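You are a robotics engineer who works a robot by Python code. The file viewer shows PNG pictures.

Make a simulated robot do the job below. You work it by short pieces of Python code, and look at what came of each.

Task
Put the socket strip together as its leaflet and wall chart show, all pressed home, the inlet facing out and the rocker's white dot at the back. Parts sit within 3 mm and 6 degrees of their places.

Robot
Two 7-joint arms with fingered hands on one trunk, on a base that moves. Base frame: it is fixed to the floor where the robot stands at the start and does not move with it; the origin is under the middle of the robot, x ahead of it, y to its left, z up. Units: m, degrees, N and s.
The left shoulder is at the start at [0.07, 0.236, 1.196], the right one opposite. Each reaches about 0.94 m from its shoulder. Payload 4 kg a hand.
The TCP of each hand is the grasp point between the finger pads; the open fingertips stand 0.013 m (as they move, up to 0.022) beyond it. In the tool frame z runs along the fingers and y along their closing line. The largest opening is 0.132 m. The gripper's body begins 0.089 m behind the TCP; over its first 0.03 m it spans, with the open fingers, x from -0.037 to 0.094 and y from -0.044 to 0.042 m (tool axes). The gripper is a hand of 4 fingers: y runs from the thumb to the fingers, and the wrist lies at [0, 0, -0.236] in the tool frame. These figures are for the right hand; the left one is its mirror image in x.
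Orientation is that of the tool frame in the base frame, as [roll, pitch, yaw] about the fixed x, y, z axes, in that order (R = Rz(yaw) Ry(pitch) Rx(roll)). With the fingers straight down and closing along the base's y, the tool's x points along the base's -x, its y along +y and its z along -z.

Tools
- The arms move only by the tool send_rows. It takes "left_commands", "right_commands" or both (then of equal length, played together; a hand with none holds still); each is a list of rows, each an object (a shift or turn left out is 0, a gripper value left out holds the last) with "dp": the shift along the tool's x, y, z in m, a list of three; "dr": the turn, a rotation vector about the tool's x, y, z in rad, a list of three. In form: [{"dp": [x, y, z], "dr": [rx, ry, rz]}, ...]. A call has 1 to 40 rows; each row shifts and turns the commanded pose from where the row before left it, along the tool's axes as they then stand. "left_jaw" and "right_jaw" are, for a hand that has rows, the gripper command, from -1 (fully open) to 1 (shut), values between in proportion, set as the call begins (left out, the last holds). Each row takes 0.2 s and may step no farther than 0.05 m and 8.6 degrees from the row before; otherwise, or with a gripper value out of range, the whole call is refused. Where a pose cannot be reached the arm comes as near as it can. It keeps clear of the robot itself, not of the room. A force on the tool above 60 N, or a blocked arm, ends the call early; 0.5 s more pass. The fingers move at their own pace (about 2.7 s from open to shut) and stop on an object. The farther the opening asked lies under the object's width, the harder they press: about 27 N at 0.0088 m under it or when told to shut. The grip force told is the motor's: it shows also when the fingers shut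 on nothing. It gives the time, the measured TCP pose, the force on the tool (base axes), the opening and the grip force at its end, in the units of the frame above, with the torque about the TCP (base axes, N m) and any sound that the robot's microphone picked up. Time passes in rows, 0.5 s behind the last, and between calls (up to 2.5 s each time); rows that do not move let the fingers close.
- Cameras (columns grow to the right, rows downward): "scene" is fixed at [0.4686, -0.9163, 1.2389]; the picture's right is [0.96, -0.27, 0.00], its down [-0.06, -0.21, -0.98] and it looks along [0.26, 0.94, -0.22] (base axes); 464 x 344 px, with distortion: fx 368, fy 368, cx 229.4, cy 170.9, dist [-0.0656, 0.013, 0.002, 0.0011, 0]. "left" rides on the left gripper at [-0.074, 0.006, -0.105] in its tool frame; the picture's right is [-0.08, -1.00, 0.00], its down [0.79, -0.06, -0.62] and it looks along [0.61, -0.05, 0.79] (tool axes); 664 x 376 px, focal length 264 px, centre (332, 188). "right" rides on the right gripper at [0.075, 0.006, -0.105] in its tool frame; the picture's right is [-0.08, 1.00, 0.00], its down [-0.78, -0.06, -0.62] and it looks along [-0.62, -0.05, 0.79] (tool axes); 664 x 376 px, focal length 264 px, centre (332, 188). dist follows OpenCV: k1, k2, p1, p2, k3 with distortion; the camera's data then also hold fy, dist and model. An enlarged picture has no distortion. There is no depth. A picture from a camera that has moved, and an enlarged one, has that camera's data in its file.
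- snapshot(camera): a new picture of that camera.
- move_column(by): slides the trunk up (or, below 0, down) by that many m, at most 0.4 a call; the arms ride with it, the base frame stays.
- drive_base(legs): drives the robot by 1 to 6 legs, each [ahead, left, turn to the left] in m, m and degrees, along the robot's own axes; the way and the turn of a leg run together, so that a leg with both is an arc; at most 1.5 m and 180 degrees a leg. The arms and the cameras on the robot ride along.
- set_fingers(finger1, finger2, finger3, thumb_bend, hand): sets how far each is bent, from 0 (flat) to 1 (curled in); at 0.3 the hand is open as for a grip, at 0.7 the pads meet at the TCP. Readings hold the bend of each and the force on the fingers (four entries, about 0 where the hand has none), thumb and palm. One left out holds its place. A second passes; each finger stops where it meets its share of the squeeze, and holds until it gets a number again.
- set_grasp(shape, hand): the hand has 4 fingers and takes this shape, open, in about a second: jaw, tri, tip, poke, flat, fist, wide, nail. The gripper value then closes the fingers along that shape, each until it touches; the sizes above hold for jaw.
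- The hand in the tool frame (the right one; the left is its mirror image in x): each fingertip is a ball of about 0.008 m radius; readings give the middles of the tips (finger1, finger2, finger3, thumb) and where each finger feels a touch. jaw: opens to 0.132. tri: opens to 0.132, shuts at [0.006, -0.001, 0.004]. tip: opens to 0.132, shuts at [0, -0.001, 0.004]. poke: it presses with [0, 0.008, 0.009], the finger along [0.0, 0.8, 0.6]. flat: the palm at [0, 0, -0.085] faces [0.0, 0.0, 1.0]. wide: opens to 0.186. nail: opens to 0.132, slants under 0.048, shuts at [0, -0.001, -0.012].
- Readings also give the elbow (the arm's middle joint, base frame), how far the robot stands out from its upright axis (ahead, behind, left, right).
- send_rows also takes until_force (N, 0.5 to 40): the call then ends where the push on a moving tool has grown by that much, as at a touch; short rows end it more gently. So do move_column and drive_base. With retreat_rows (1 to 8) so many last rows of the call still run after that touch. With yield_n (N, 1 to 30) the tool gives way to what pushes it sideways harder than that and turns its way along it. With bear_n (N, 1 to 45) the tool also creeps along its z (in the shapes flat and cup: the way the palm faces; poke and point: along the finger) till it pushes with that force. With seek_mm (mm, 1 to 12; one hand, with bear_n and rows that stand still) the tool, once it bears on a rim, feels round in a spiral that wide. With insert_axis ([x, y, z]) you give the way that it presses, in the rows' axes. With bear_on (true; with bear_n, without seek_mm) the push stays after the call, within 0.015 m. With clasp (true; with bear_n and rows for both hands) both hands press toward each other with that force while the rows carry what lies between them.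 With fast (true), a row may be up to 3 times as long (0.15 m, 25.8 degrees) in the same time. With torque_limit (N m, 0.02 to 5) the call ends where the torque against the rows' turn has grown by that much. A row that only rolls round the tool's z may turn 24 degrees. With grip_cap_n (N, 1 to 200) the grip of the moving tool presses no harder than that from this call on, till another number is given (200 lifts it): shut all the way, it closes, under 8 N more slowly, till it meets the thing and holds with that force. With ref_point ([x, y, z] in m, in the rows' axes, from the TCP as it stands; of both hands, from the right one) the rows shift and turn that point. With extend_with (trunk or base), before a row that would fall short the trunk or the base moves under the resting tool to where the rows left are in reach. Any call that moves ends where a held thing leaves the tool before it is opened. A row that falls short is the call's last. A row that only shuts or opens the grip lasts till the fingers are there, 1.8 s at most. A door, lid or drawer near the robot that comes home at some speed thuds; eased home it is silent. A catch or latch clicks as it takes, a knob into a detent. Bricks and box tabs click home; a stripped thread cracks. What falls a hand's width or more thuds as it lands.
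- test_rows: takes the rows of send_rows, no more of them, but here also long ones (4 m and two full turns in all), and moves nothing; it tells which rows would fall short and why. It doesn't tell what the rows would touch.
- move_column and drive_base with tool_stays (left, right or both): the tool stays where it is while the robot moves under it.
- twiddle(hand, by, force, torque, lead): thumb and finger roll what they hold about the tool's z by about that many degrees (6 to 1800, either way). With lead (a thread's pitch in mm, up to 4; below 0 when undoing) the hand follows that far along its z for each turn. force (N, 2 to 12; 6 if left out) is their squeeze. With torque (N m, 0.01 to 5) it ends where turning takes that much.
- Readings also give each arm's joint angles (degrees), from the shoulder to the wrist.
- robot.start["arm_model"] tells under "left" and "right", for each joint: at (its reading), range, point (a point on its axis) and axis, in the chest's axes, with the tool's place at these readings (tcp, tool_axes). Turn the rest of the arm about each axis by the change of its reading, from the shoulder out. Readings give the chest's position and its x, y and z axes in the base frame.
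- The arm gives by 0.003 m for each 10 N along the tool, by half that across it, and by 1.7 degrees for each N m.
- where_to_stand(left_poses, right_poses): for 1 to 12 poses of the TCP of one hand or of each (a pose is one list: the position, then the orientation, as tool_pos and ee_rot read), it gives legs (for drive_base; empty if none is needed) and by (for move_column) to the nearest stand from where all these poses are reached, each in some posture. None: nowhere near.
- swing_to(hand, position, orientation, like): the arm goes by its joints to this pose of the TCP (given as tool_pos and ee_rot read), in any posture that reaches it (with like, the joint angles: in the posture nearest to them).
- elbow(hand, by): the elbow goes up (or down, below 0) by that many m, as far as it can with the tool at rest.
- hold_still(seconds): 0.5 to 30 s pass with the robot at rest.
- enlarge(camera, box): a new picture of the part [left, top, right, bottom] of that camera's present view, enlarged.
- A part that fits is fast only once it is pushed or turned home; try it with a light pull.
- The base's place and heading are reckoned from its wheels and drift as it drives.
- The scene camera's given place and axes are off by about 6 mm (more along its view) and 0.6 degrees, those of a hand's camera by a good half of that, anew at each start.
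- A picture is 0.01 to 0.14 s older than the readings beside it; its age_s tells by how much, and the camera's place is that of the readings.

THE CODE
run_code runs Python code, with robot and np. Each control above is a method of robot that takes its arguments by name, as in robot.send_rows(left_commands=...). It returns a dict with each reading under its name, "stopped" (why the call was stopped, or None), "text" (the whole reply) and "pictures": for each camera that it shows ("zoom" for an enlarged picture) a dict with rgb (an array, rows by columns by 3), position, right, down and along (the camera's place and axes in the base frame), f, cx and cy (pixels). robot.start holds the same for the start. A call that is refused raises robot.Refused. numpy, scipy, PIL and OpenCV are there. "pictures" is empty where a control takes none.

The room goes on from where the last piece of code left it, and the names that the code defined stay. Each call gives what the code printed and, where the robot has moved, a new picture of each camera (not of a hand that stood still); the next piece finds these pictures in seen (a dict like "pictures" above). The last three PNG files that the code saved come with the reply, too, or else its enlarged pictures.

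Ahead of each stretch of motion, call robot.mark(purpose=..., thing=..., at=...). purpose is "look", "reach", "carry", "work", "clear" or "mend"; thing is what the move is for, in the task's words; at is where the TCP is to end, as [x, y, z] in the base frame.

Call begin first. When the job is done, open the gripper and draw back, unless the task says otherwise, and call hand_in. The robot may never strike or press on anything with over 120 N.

Request:
begin()

```text
The code runs in /workdir/runs/start0.
time_s: 0.0
left_tool_pos: [0.4342, 0.2175, 1.1023]
left_ee_rot: [-180.0, -0.1, -179.9]
left_contact_force: [-0.4, 0.0, 0.6]
left_ft_torque: [-0.04, 0.01, 0.01]
left_finger_gap: 0.132
left_grip_force: 0.0
left_shape: jaw
left_bend: [0.3, 0.3, 0.3, 0.3]
left_finger forces: [0.0, 0.1, 0.0, 0.1, 0.0, 0.0]
left_fingertips: [[-0.0231, 0.0738, 0.0047], [0.0002, 0.074, 0.0047], [0.0233, 0.074, 0.0053], [0.0001, -0.0759, 0.0038]]
left_joint angles: [142.3, 42.4, -114.9, 119.0, -83.7, 38.2, -109.7]
left_elbow: [0.2497, 0.4468, 1.4042]
right_tool_pos: [0.4282, -0.226, 1.0546]
right_ee_rot: [-180.0, -0.1, -180.0]
right_contact_force: [-0.5, -0.2, -0.5]
right_ft_torque: [-0.04, 0.02, 0.02]
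right_finger_gap: 0.1317
right_grip_force: 0.0
right_shape: jaw
right_bend: [0.3, 0.3, 0.3, 0.3]
right_finger forces: [0.1, 0.1, 0.0, 0.0, 0.1, 0.0]
right_fingertips: [[0.0234, 0.0739, 0.0045], [-0.0007, 0.074, 0.0054], [-0.0233, 0.0747, 0.0049], [-0.0003, -0.0749, 0.0047]]
right_joint angles: [134.5, 46.6, -111.9, 123.6, -83.7, 30.9, 72.9]
right_elbow: [0.2635, -0.4686, 1.3702]
trunk travel left (down, up): [-0.675, 0.265]
robot x, y, heading: [-0.0012, 0.0019, -0.0]
stands out: [0.534, 0.288, 0.526, 0.544]
chest position: [0.0041, 0.0004, 1.1958]
chest axes: [[1.0, 0.0, -0.003], [0.0, 1.0, 0.0001], [0.003, -0.0001, 1.0]]
at 0 s; pictures: scene, right, left
```

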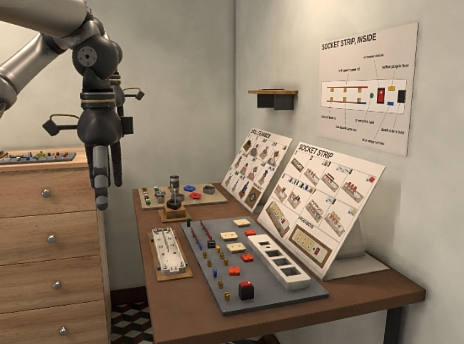

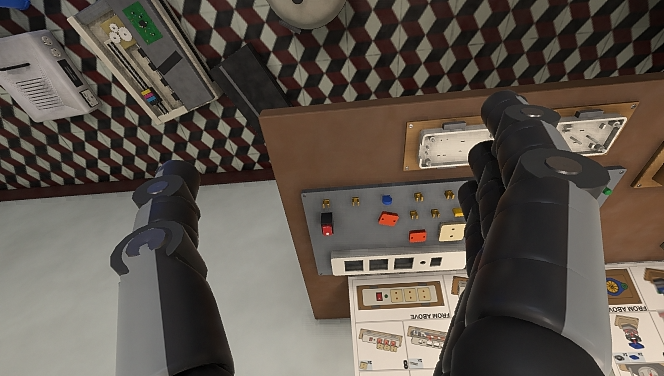

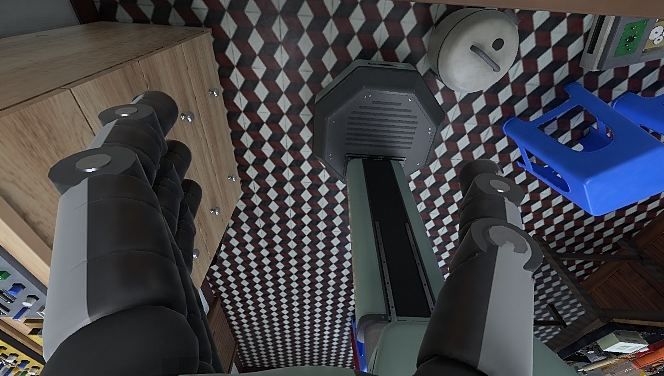

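```python
from PIL import Image
import json
def sv(p,name,scale=1):
    im=Image.fromarray(np.asarray(p['rgb']).astype(np.uint8))
    if scale!=1: im=im.resize((int(im.width*scale),int(im.height*scale)),Image.LANCZOS)
    im.save(name); return im
r=robot.enlarge(camera='scene',box=[310,15,430,165]); z1=r['pictures']['zoom']; print(z1['rgb'].shape, r['text']); sv(z1,'a.png')
r=robot.enlarge(camera='scene',box=[250,135,390,285]); z2=r['pictures']['zoom']; print(z2['rgb'].shape); sv(z2,'b.png')
r=robot.enlarge(camera='scene',box=[140,205,340,325]); z3=r['pictures']['zoom']; print(z3['rgb'].shape); sv(z3,'c.png')
print(robot.start.keys())
for k,v in robot.start['pictures'].items(): print(k,{a:b for a,b in v.items() if a!='rgb'})
print(robot.start['arm_model'])
```

```text
(348, 464, 3) 2.24 times; it has an f, cx and cy of its own
(348, 464, 3)
(348, 464, 3)
dict_keys(['stopped', 'text', 'time_s', 'left_tool_pos', 'left_ee_rot', 'left_contact_force', 'left_ft_torque', 'left_finger_gap', 'left_grip_force', 'left_shape', 'left_bend', 'left_finger forces', 'left_fingertips', 'left_joint angles', 'left_elbow', 'right_tool_pos', 'right_ee_rot', 'right_contact_force', 'right_ft_torque', 'right_finger_gap', 'right_grip_force', 'right_shape', 'right_bend', 'right_finger forces', 'right_fingertips', 'right_joint angles', 'right_elbow', 'trunk travel left (down, up)', 'robot x, y, heading', 'stands out', 'chest position', 'chest axes', 'pictures', 'arm_model'])
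scene {'position': array([ 0.4686, -0.9163,  1.2389]), 'right': array([ 0.9633, -0.2686,  0.    ]), 'down': array([-0.059 , -0.2117, -0.9755]), 'along': array([ 0.262 ,  0.9397, -0.2198]), 'f': 368.0, 'cx': 229.4, 'cy': 170.9, 'fy': 368.0, 'dist': array([-0.0656,  0.013 ,  0.002 ,  0.0011,  0.    ]), 'model': 'radial', 'age_s': 0.02}
right {'position': array([ 0.3535, -0.2209,  1.1605]), 'right': array([ 7.78e-02,  9.97e-01, -6.00e-04]), 'down': array([ 0.7859, -0.061 ,  0.6153]), 'along': array([ 0.6134, -0.0483, -0.7883]), 'f': 264.3, 'cx': 332.0, 'cy': 188.0, 'age_s': 0.018}
left {'position': array([0.5087, 0.2236, 1.2072]), 'right': array([ 7.890e-02, -9.969e-01,  5.000e-04]), 'down': array([-0.7845, -0.0618,  0.6171]), 'along': array([-0.6151, -0.0492, -0.7869]), 'f': 264.3, 'cx': 332.0, 'cy': 188.0, 'age_s': 0.043}
{'left': {'at': [142.31, 42.41, -114.92, 119.01, -83.7, 38.25, -109.68], 'range': [[-66.0, 170.0], [-23.0, 147.0], [-147.0, 147.0], [2.0, 144.0], [-84.0, 84.0], [-115.0, 115.0], [-172.0, 172.0]], 'point': [[0.0664, 0.1623, 0.0005], [0.0664, 0.2356, 0.0005], [0.1133, 0.3059, 0.0615], [0.2448, 0.4489, 0.211], [0.38, 0.2015, 0.207], [0.426, 0.2179, 0.1456], [0.4263, 0.2179, 0.0906]], 'axis': [[0.0, -1.0, 0.0001], [-0.7931, 0.0, 0.6091], [-0.4497, -0.6745, -0.5855], [0.5461, 0.3111, -0.7778], [-0.7361, -0.2651, -0.6228], [-0.3377, 0.9413, -0.0016], [-0.0051, -0.0001, 1.0]], 'slides': [False, False, False, False, False, False, False], 'tcp': [0.4272, 0.2179, -0.0908], 'tool_axes': [[-1.0, -0.0009, -0.0051], [-0.0009, 1.0, 0.0001], [0.0051, 0.0001, -1.0]]}, 'right': {'at': [134.5, 46.63, -111.87, 123.6, -83.7, 30.93, 72.86], 'range': [[-66.0, 170.0], [-23.0, 147.0], [-147.0, 147.0], [2.0, 144.0], [-84.0, 84.0], [-115.0, 115.0], [-172.0, 172.0]], 'point': [[0.0664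, -0.1622, 0.0005], [0.0664, -0.2354, 0.0005], [0.1173, -0.3112, 0.0508], [0.2594, -0.4679, 0.1748], [0.3824, -0.2145, 0.1651], [0.4212, -0.2264, 0.0979], [0.4215, -0.2264, 0.0429]], 'axis': [[0.0, -1.0, 0.0001], [0.703, 0.0, -0.7111], [0.4884, -0.7269, 0.4828], [-0.4599, 0.2558, 0.8503], [0.8171, -0.2528, 0.518], [0.2949, 0.9555, 0.0011], [0.0049, -0.0003, -1.0]], 'slides': [False, False, False, False, False, False, False], 'tcp': [0.4224, -0.2264, -0.1384], 'tool_axes': [[-1.0, 0.0003, -0.0049], [0.0003, 1.0, -0.0003], [0.0049, -0.0003, -1.0]]}}
at 0 s; pictures: a.png, b.png, c.png
```

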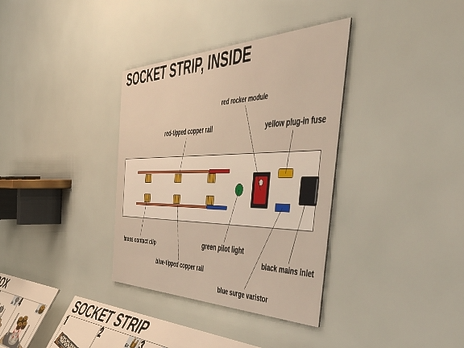

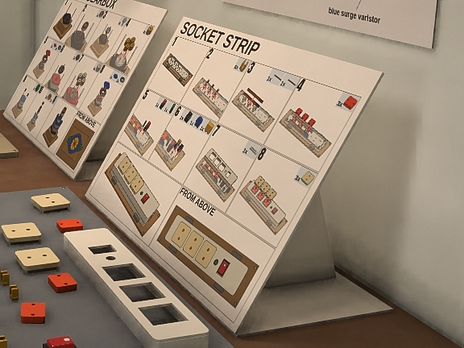

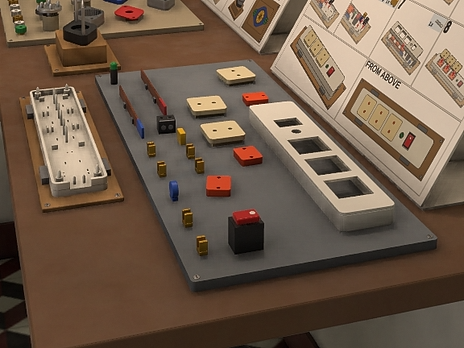

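```python
import cv2
print({a:b for a,b in z2.items() if a!='rgb'})
def K_of(p):
    return np.array([[p['f'],0,p['cx']],[0,p.get('fy',p['f']),p['cy']],[0,0,1.]])
def R_of(p):
    return np.array([p['right'],p['down'],p['along']])  # base->cam
def proj(p,X):
    X=np.atleast_2d(np.array(X,float))
    c=(X-p['position'])@R_of(p).T
    x=c[:,0]/c[:,2]; y=c[:,1]/c[:,2]
    if p.get('dist') is not None and np.any(p['dist']):
        k1,k2,p1,p2,k3=p['dist']; r2=x*x+y*y
        f=1+k1*r2+k2*r2**2+k3*r2**3
        x,y=x*f+2*p1*x*y+p2*(r2+2*x*x), y*f+p1*(r2+2*y*y)+2*p2*x*y
    return np.stack([p['f']*x+p['cx'],p.get('fy',p['f'])*y+p['cy']],1)
def ray(p,u,v):
    if p.get('dist') is not None and np.any(p['dist']):
        xy=cv2.undistortPoints(np.array([[[u,v]]],float),K_of(p),np.array(p['dist']))[0,0]
    else: xy=[(u-p['cx'])/p['f'],(v-p['cy'])/p.get('fy',p['f'])]
    d=R_of(p).T@np.array([xy[0],xy[1],1.]); return d/np.linalg.norm(d)
def onz(p,u,v,z):
    d=ray(p,u,v); return p['position']+d*(z-p['position'][2])/d[2]
def tri(obs):
    A=np.zeros((3,3));b=np.zeros(3)
    for p,u,v in obs:
        d=ray(p,u,v);M=np.eye(3)-np.outer(d,d);A+=M;b+=M@p['position']
    X=np.linalg.solve(A,b)
    res=[np.linalg.norm(np.cross(X-p['position'],ray(p,u,v))) for p,u,v in obs]
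    return X,res
r=robot.enlarge(camera='scene',box=[280,140,357,198]); z=r['pictures']['zoom']; print(r['text'],{a:b for a,b in z.items() if a!='rgb'}); sv(z,'a.png',2)
r=robot.enlarge(camera='right',box=[340,250,451,313]); z=r['pictures']['zoom']; print(r['text'],z['rgb'].shape,{a:b for a,b in z.items() if a!='rgb'}); sv(z,'b.png',1.5)
```

```text
{'position': array([ 0.4686, -0.9163,  1.2389]), 'right': array([ 0.9633, -0.2686,  0.    ]), 'down': array([-0.059 , -0.2117, -0.9755]), 'along': array([ 0.262 ,  0.9397, -0.2198]), 'f': 841.4, 'cx': 22.0, 'cy': 83.3, 'age_s': 0.02}
5.95 times; it has an f, cx and cy of its own {'position': array([ 0.4686, -0.9163,  1.2389]), 'right': array([ 0.9633, -0.2686,  0.    ]), 'down': array([-0.059 , -0.2117, -0.9755]), 'along': array([ 0.262 ,  0.9397, -0.2198]), 'f': 2191.3, 'cx': -301.5, 'cy': 185.7, 'age_s': 0.02}
5.97 times; it has an f, cx and cy of its own (376, 664, 3) {'position': array([ 0.3535, -0.2209,  1.1605]), 'right': array([ 7.78e-02,  9.97e-01, -6.00e-04]), 'down': array([ 0.7859, -0.061 ,  0.6153]), 'along': array([ 0.6134, -0.0483, -0.7883]), 'f': 1577.2, 'cx': -47.0, 'cy': -370.0, 'age_s': 0.018}
at 0 s; pictures: a.png, b.png
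```

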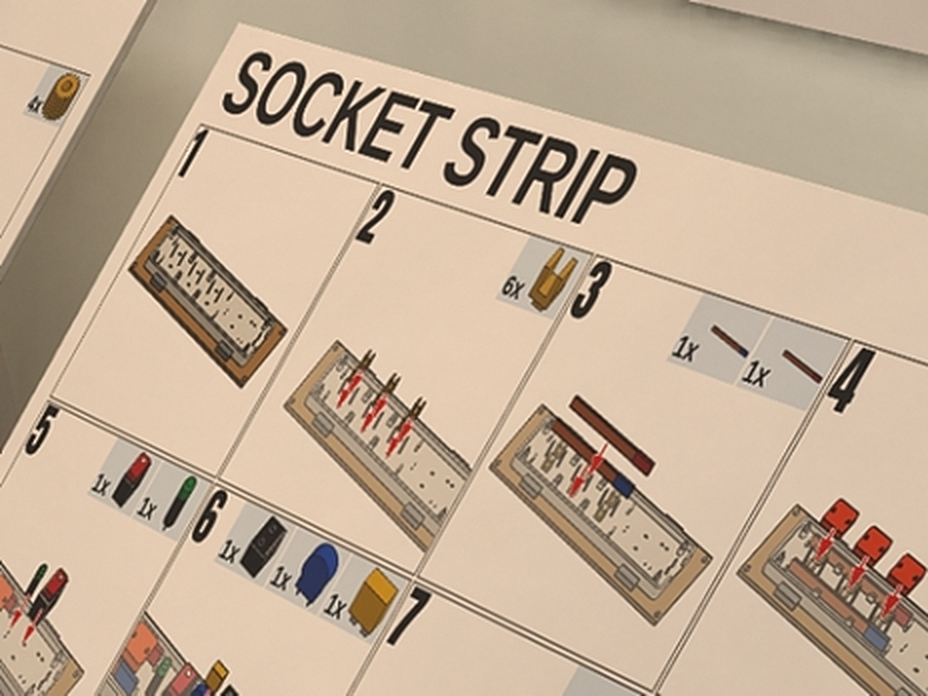

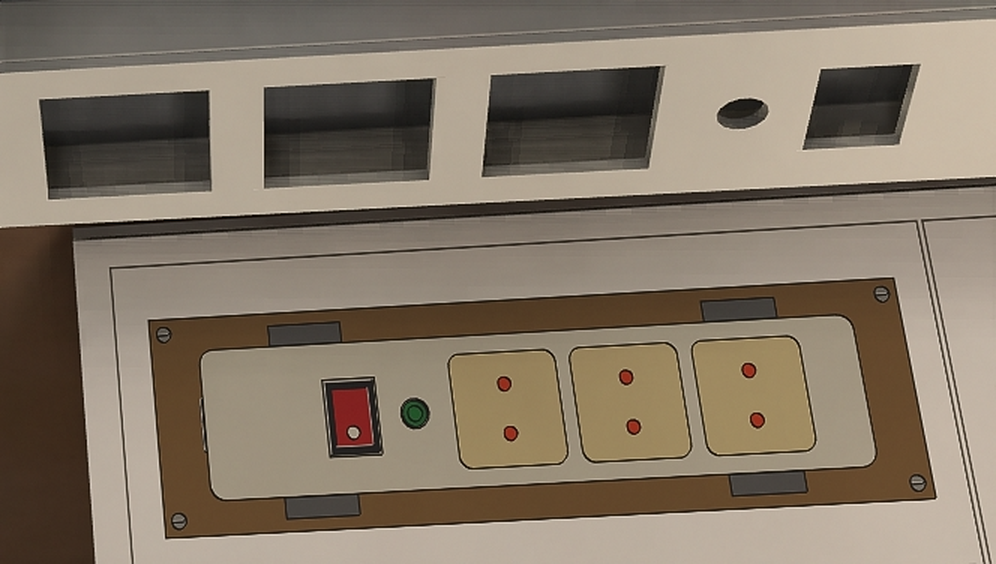

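```python
def mosaic(cam, pts_fn, shape, base=None, zoom=6):
    """pts_fn: 3D points array (H,W,3) ; sample from tiles of enlarged pictures"""
    P=pts_fn.reshape(-1,3)
    if base is None: base=robot.snapshot(camera=cam)['pictures'][cam]
    Hh,Ww=base['rgb'].shape[:2]
    uv=proj(base,P)
    out=np.zeros((len(P),3),np.float32); wsum=np.zeros(len(P),np.float32)
    ok=(uv[:,0]>=0)&(uv[:,0]<Ww)&(uv[:,1]>=0)&(uv[:,1]<Hh)&(((P-base['position'])@base['along'])>0)
    if not ok.any(): return np.zeros(shape+(3,),np.uint8)
    tw,th=Ww/zoom,Hh/zoom
    u0,v0=uv[ok].min(0)-2;u1,v1=uv[ok].max(0)+2
    nx=max(1,int(np.ceil((u1-u0-tw)/(tw*0.9)))+1); ny=max(1,int(np.ceil((v1-v0-th)/(th*0.9)))+1)
    us=np.linspace(u0,u1-tw,nx) if nx>1 else [(u0+u1-tw)/2]
    vs=np.linspace(v0,v1-th,ny) if ny>1 else [(v0+v1-th)/2]
    n=0
    for a in us:
        for b in vs:
            a_=float(np.clip(a,0,Ww-tw)); b_=float(np.clip(b,0,Hh-th))
            if not ((uv[:,0]>a_)&(uv[:,0]<a_+tw)&(uv[:,1]>b_)&(uv[:,1]<b_+th)&ok).any(): continue
            z=robot.enlarge(camera=cam,box=[int(round(a_)),int(round(b_)),int(round(a_+tw)),int(round(b_+th))])['pictures']['zoom']; n+=1
            q=proj(z,P).astype(np.float32); h,w=z['rgb'].shape[:2]
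            wt=np.clip(np.minimum(np.minimum(q[:,0],w-1-q[:,0]),np.minimum(q[:,1],h-1-q[:,1])),0,15)*ok
            s=cv2.remap(np.asarray(z['rgb']).astype(np.float32),q[:,0].reshape(shape),q[:,1].reshape(shape),cv2.INTER_CUBIC).reshape(-1,3)
            out+=s*wt[:,None]; wsum+=wt
    out/=np.maximum(wsum,1e-6)[:,None]
    return np.clip(out,0,255).reshape(shape+(3,)).astype(np.uint8)
def quadview(cam,base,corners,W,H,zoom=6):
    # corners: TL,TR,BR,BL px in base picture
    Rm=R_of(base)
    xy=[]
    for u,v in corners:
        d=Rm@ray(base,u,v); xy.append(d[:2]/d[2])
    Hm=cv2.getPerspectiveTransform(np.float32([[0,0],[W,0],[W,H],[0,H]]),np.float32(xy))
    g=np.stack(np.meshgrid(np.arange(W),np.arange(H)),-1).reshape(-1,1,2).astype(np.float64)
    q=cv2.perspectiveTransform(g,Hm).reshape(-1,2)
    P=base['position']+np.c_[q,np.ones(len(q))]@Rm
    return mosaic(cam,P.reshape(H,W,3),(H,W),base,zoom)
S0=robot.start['pictures']['scene']; R0=robot.start['pictures']['right']
im=quadview('scene',S0,[(299.5,141.5),(387,166),(322,282),(256,221)],1500,1300)
Image.fromarray(im).save('a.png')
im=quadview('scene',S0,[(319,37),(420,20),(408,157),(318,139)],1200,900)
Image.fromarray(im).save('b.png')
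```

```text
at 0 s; pictures: a.png, b.png
```

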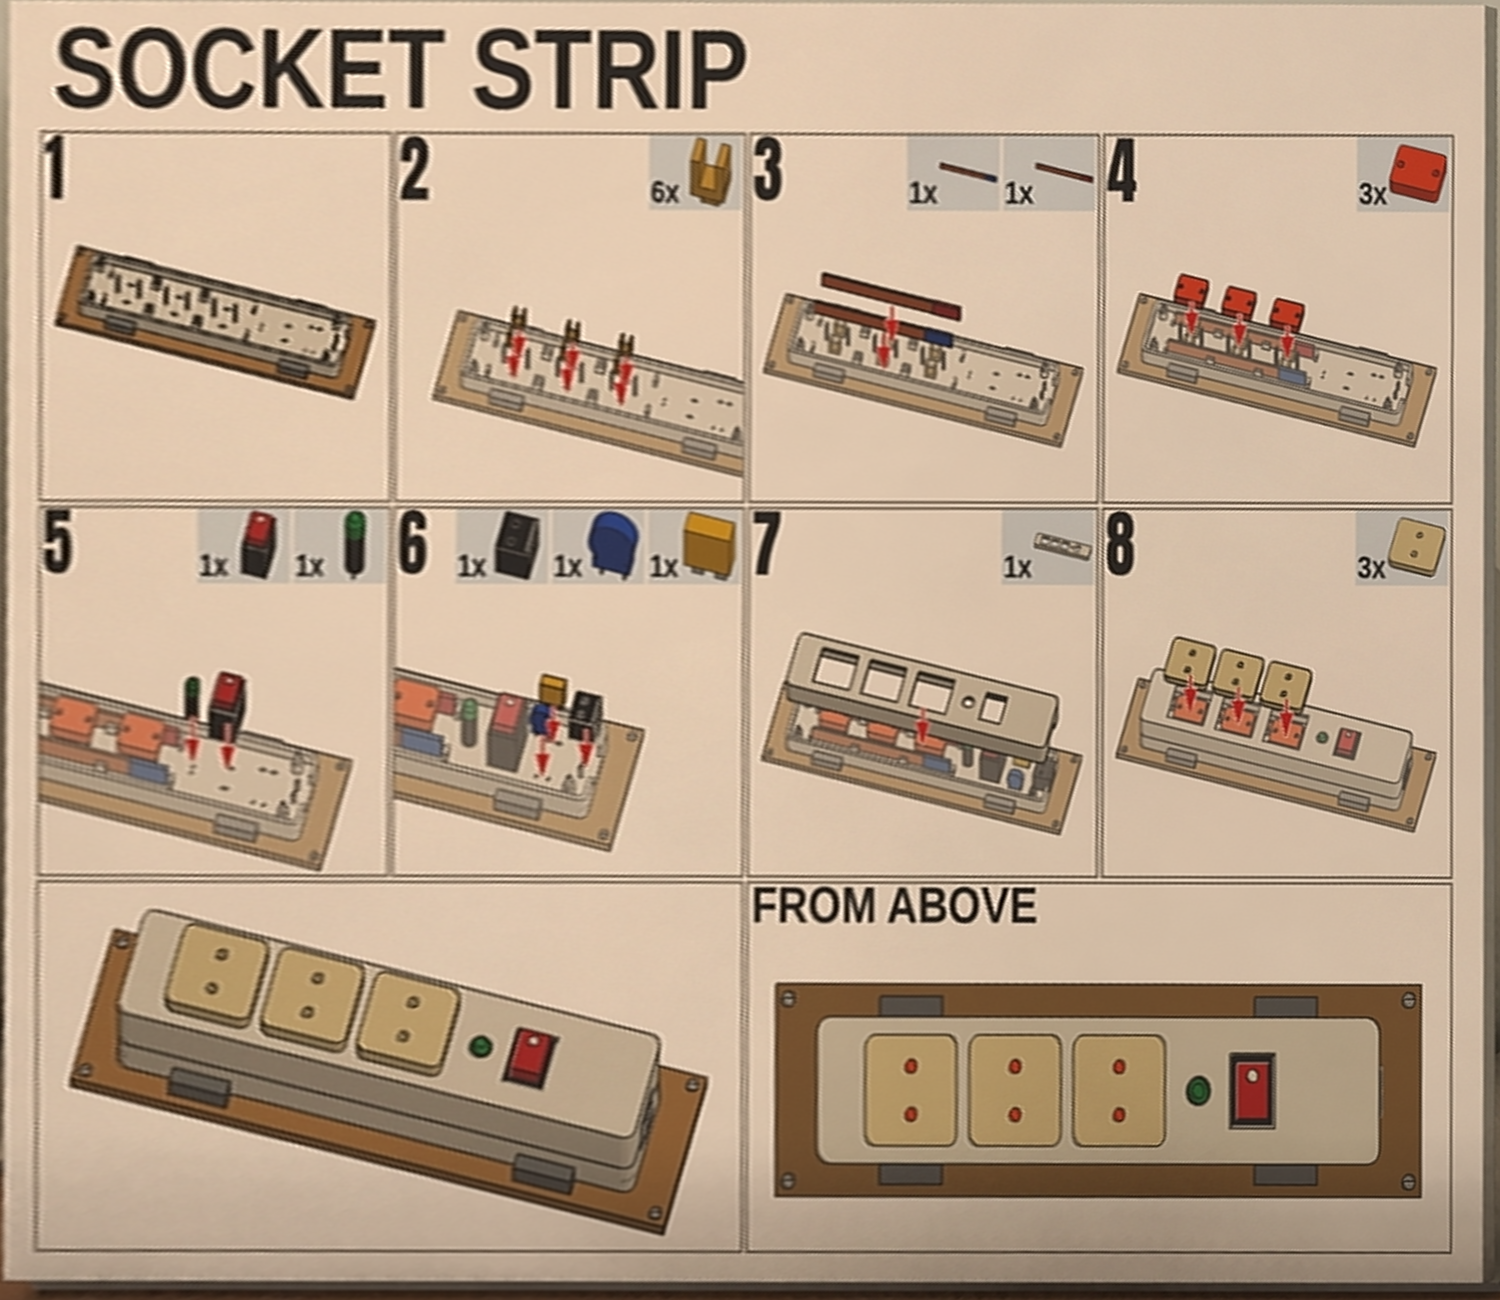

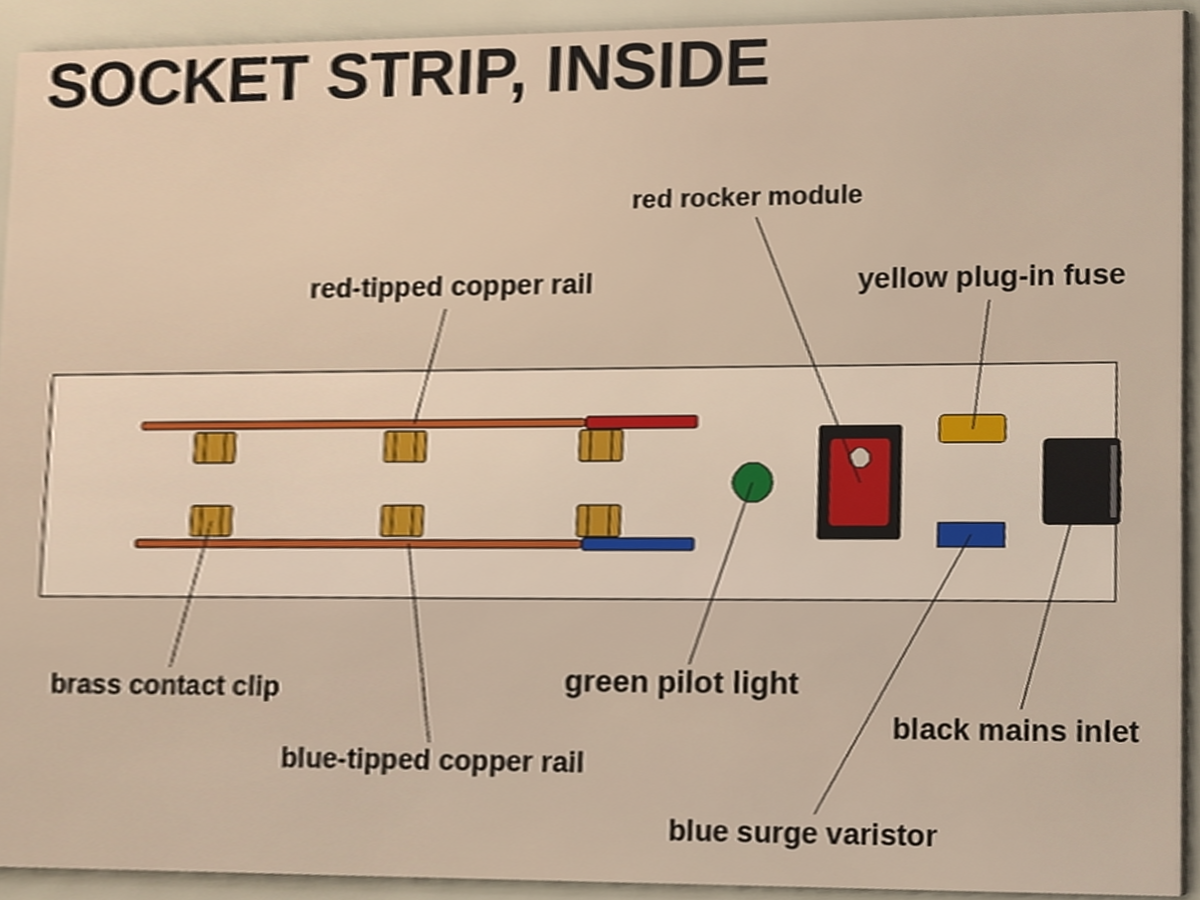

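```python
def crop(cam,base,box,scale=6):
    u0,v0,u1,v1=box
    W=int((u1-u0)*scale);H=int((v1-v0)*scale)
    uu,vv=np.meshgrid(u0+np.arange(W)/scale,v0+np.arange(H)/scale)
    if base.get('dist') is not None:
        xy=cv2.undistortPoints(np.stack([uu,vv],-1).reshape(-1,1,2),K_of(base),np.array(base['dist'])).reshape(-1,2)
    else: xy=np.stack([(uu-base['cx'])/base['f'],(vv-base['cy'])/base['f']],-1).reshape(-1,2)
    P=base['position']+np.c_[xy,np.ones(len(xy))]@R_of(base)
    return mosaic(cam,P.reshape(H,W,3),(H,W),base)
im=crop('scene',S0,[140,205,340,325],7); Image.fromarray(im).save('a.png')
im=crop('right',R0,[290,175,490,285],7); Image.fromarray(im).save('b.png')
im=crop('right',R0,[395,90,645,210],6); Image.fromarray(im).save('c.png')
```

```text
at 0 s; pictures: a.png, b.png, c.png
```

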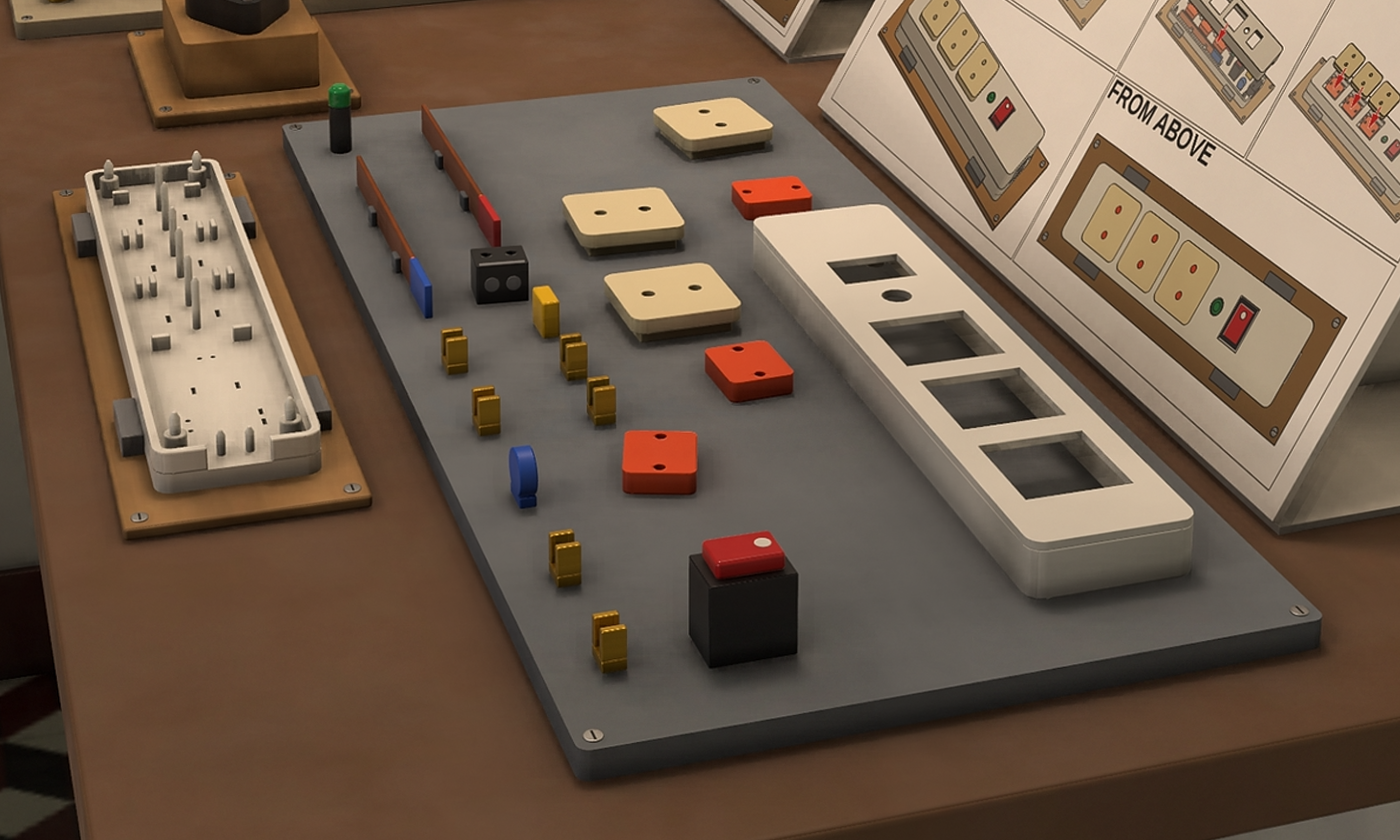

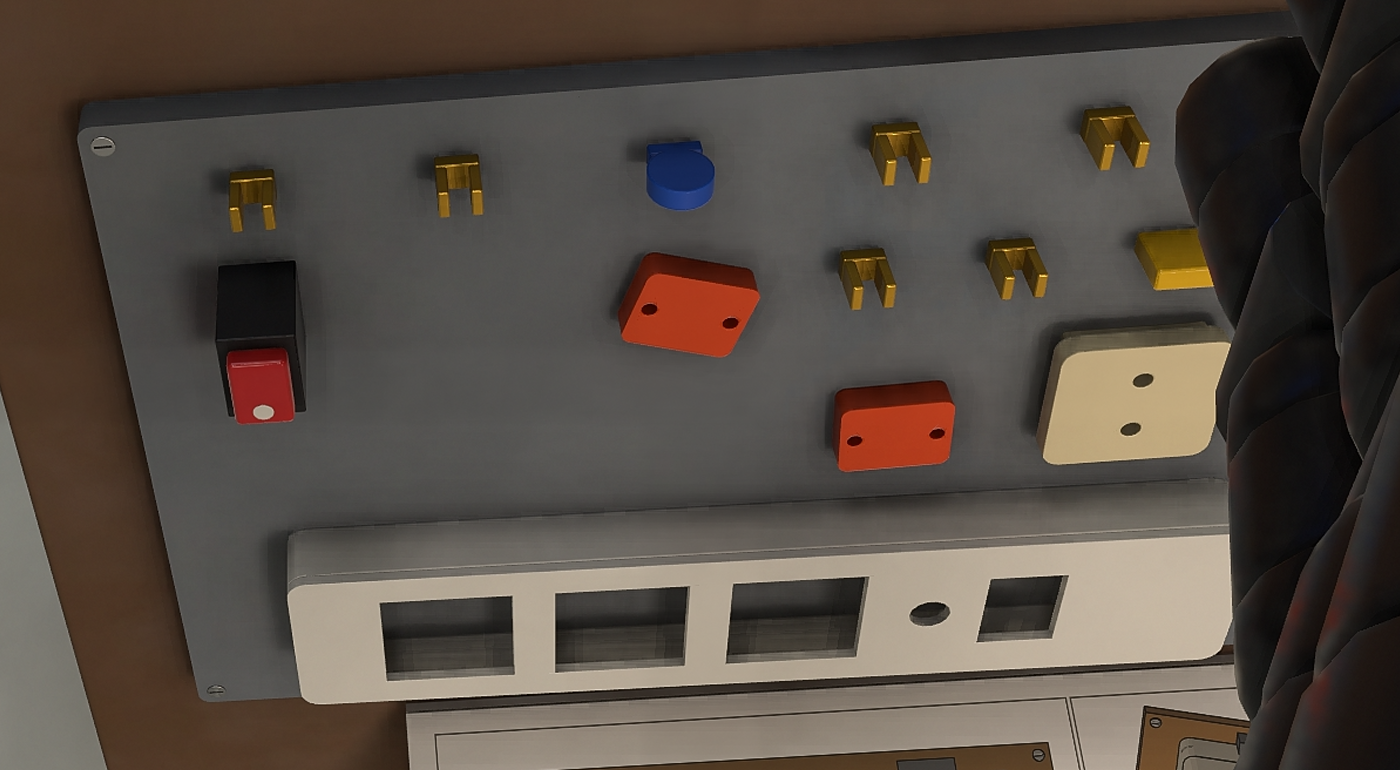

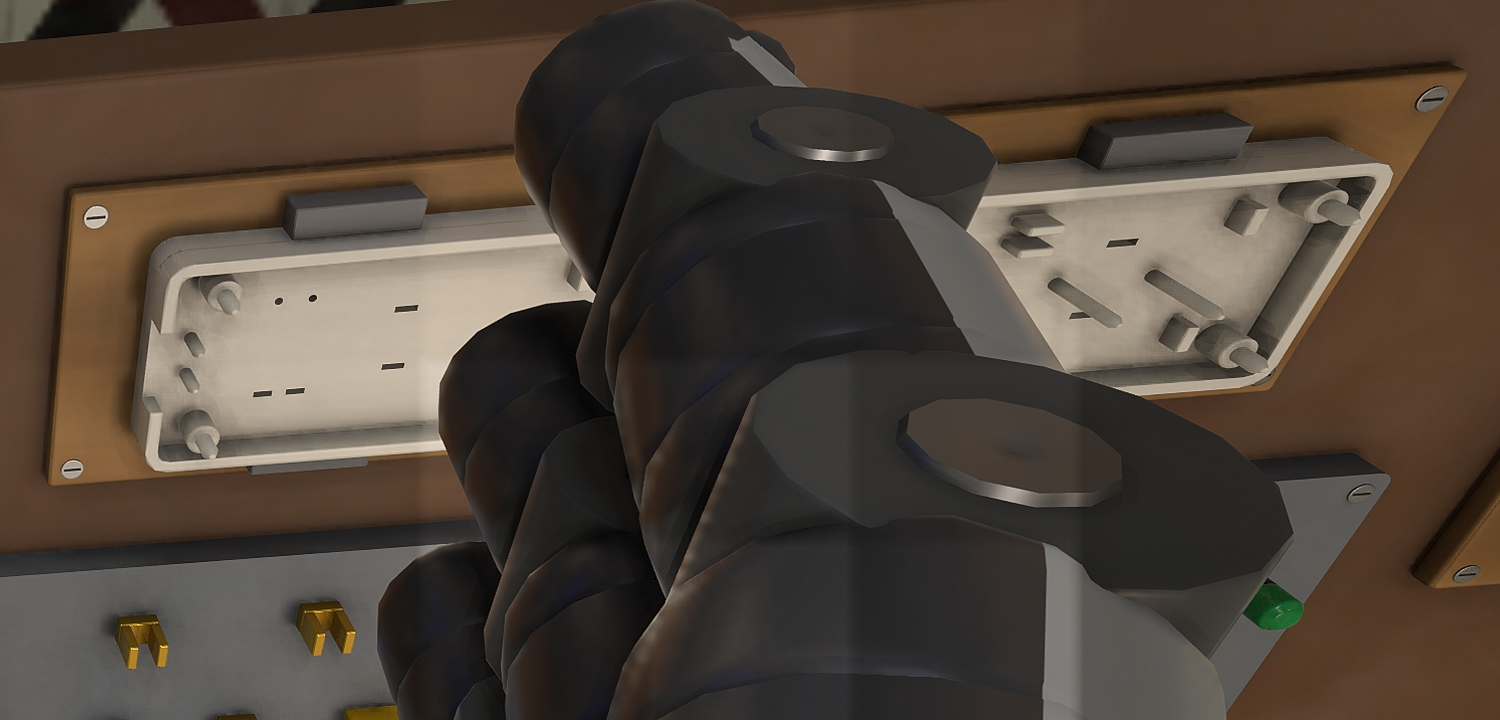

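```python
np.set_printoptions(precision=4,suppress=True,linewidth=150)
sa=lambda x,y:(S0,140+x/7,205+y/7)
rb=lambda x,y:(R0,290+x/7,175+y/7)
rc=lambda x,y:(R0,395+x/6,90+y/6)
obs0={'tFR':[sa(592,735),rb(103,146)],'tBR':[sa(1298,610),rb(216,690)],'tFL':[sa(294,127),rc(1361,494)],
'jFR':[sa(139,517),rc(95,216)],'jBR':[sa(352,488),rc(72,468)],'jFL':[sa(66,192),rc(1432,99)],'dot':[sa(762,542),rb(262,412)],
'sh1a':[sa(659,467),rb(649,309)],'sh1b':[sa(661,436),rb(730,323)],'sh2a':[sa(760,374),rb(854,440)],'sh2b':[sa(738,349),rb(937,433)],
'f1a':[sa(648,294),rb(1142,380)],'f1b':[sa(695,287),rb(1130,429)],'covhole':[sa(896,295),rb(929,613)],
'pilot':[sa(339,86),rc(1283,614)],'rockslotF':[sa(193,391),rc(406,309)],'rockslotB':[sa(237,385),rc(393,366)],
'var1':[sa(192,431),rc(279,301)],'var2':[sa(188,421),rc(313,298)],'fuse1':[sa(263,420),rc(262,394)],'fuse2':[sa(260,411),rc(295,391)]}
for k,o in obs0.items():
    X,res=tri(o); print(k,X,np.round(res,4))
```

```text
tFR [ 0.6349 -0.2904  0.8119] [0.0026 0.0026]
tBR [ 0.861  -0.2861  0.8119] [0.0024 0.0024]
tFL [0.6262 0.2203 0.8101] [0.0034 0.0034]
jFR [ 0.523  -0.1215  0.8056] [0.0024 0.0024]
jBR [ 0.5952 -0.1202  0.8059] [0.0025 0.0025]
jFL [0.5182 0.1807 0.8038] [0.0027 0.0027]
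dot [ 0.6963 -0.2564  0.845 ] [0.0025 0.0025]
sh1a [ 0.6935 -0.157   0.8192] [0.0027 0.0027]
sh1b [ 0.7003 -0.136   0.8192] [0.0026 0.0026]
sh2a [ 0.7484 -0.0992  0.8189] [0.0026 0.0026]
sh2b [ 0.7473 -0.077   0.8188] [0.0027 0.0027]
f1a [ 0.7268 -0.0275  0.8218] [0.0029 0.0029]
f1b [ 0.7459 -0.0269  0.8221] [0.0027 0.0027]
covhole [ 0.8104 -0.0742  0.8314] [0.0026 0.0026]
pilot [0.6418 0.1858 0.84  ] [0.0022 0.0022]
rockslotF [ 0.5499 -0.0454  0.8121] [0.0028 0.0028]
rockslotB [ 0.5658 -0.0451  0.8123] [0.0027 0.0027]
var1 [ 0.5459 -0.0763  0.8117] [0.0025 0.0025]
var2 [ 0.5454 -0.0683  0.8118] [0.0026 0.0026]
fuse1 [ 0.571  -0.0767  0.8131] [0.0027 0.0027]
fuse2 [ 0.5711 -0.0683  0.8125] [0.0027 0.0027]
at 0 s; pictures: none, as the robot has not moved
```

```python
L0=robot.start['pictures']['left']
for uv in [(318,97),(358,62),(410,64),(442,105),(430,160),(355,175),(320,155)]: print('base',onz(L0,*uv,0.12))
for uv in [(432,50),(470,10),(518,40),(470,92),(445,85)]: print('pot',onz(L0,*uv,0.0),onz(L0,*uv,0.2))
for uv in [(305,30),(272,5),(343,5)]: print('potR',onz(R0,*uv,0.0),onz(R0,*uv,0.2))
for uv in [(260,117),(600,83),(315,318)]: print('table',onz(R0,*uv,0.80))
im=crop('scene',S0,[30,70,160,220],6); Image.fromarray(im).save('a.png')
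sv(L0,'b.png',2)
sv(S0,'c.png',3)
```

```text
base [0.1289 0.2507 0.12  ]
base [0.274  0.1051 0.12  ]
base [ 0.2827 -0.094   0.12  ]
base [ 0.1362 -0.2695  0.12  ]
base [-0.1327 -0.3025  0.12  ]
base [-0.2491  0.0468  0.12  ]
base [-0.1466  0.2284  0.12  ]
pot [ 0.3175 -0.2054  0.    ] [ 0.3492 -0.1344  0.2   ]
pot [ 0.463  -0.3067  0.    ] [ 0.4705 -0.2188  0.2   ]
pot [ 0.3804 -0.5401  0.    ] [ 0.4017 -0.4135  0.2   ]
pot [ 0.1636 -0.43    0.    ] [ 0.2208 -0.3217  0.2   ]
pot [ 0.1848 -0.3068  0.    ] [ 0.2384 -0.219   0.2   ]
potR [ 0.4897 -0.335   0.    ] [ 0.4662 -0.3154  0.2   ]
potR [ 0.4028 -0.443   0.    ] [ 0.3943 -0.4047  0.2   ]
potR [ 0.4228 -0.187   0.    ] [ 0.4108 -0.1929  0.2   ]
table [ 0.4976 -0.3357  0.8   ]
table [0.4861 0.1234 0.8   ]
table [ 1.0921 -0.3266  0.8   ]
at 0 s; pictures: a.png, b.png, c.png
```

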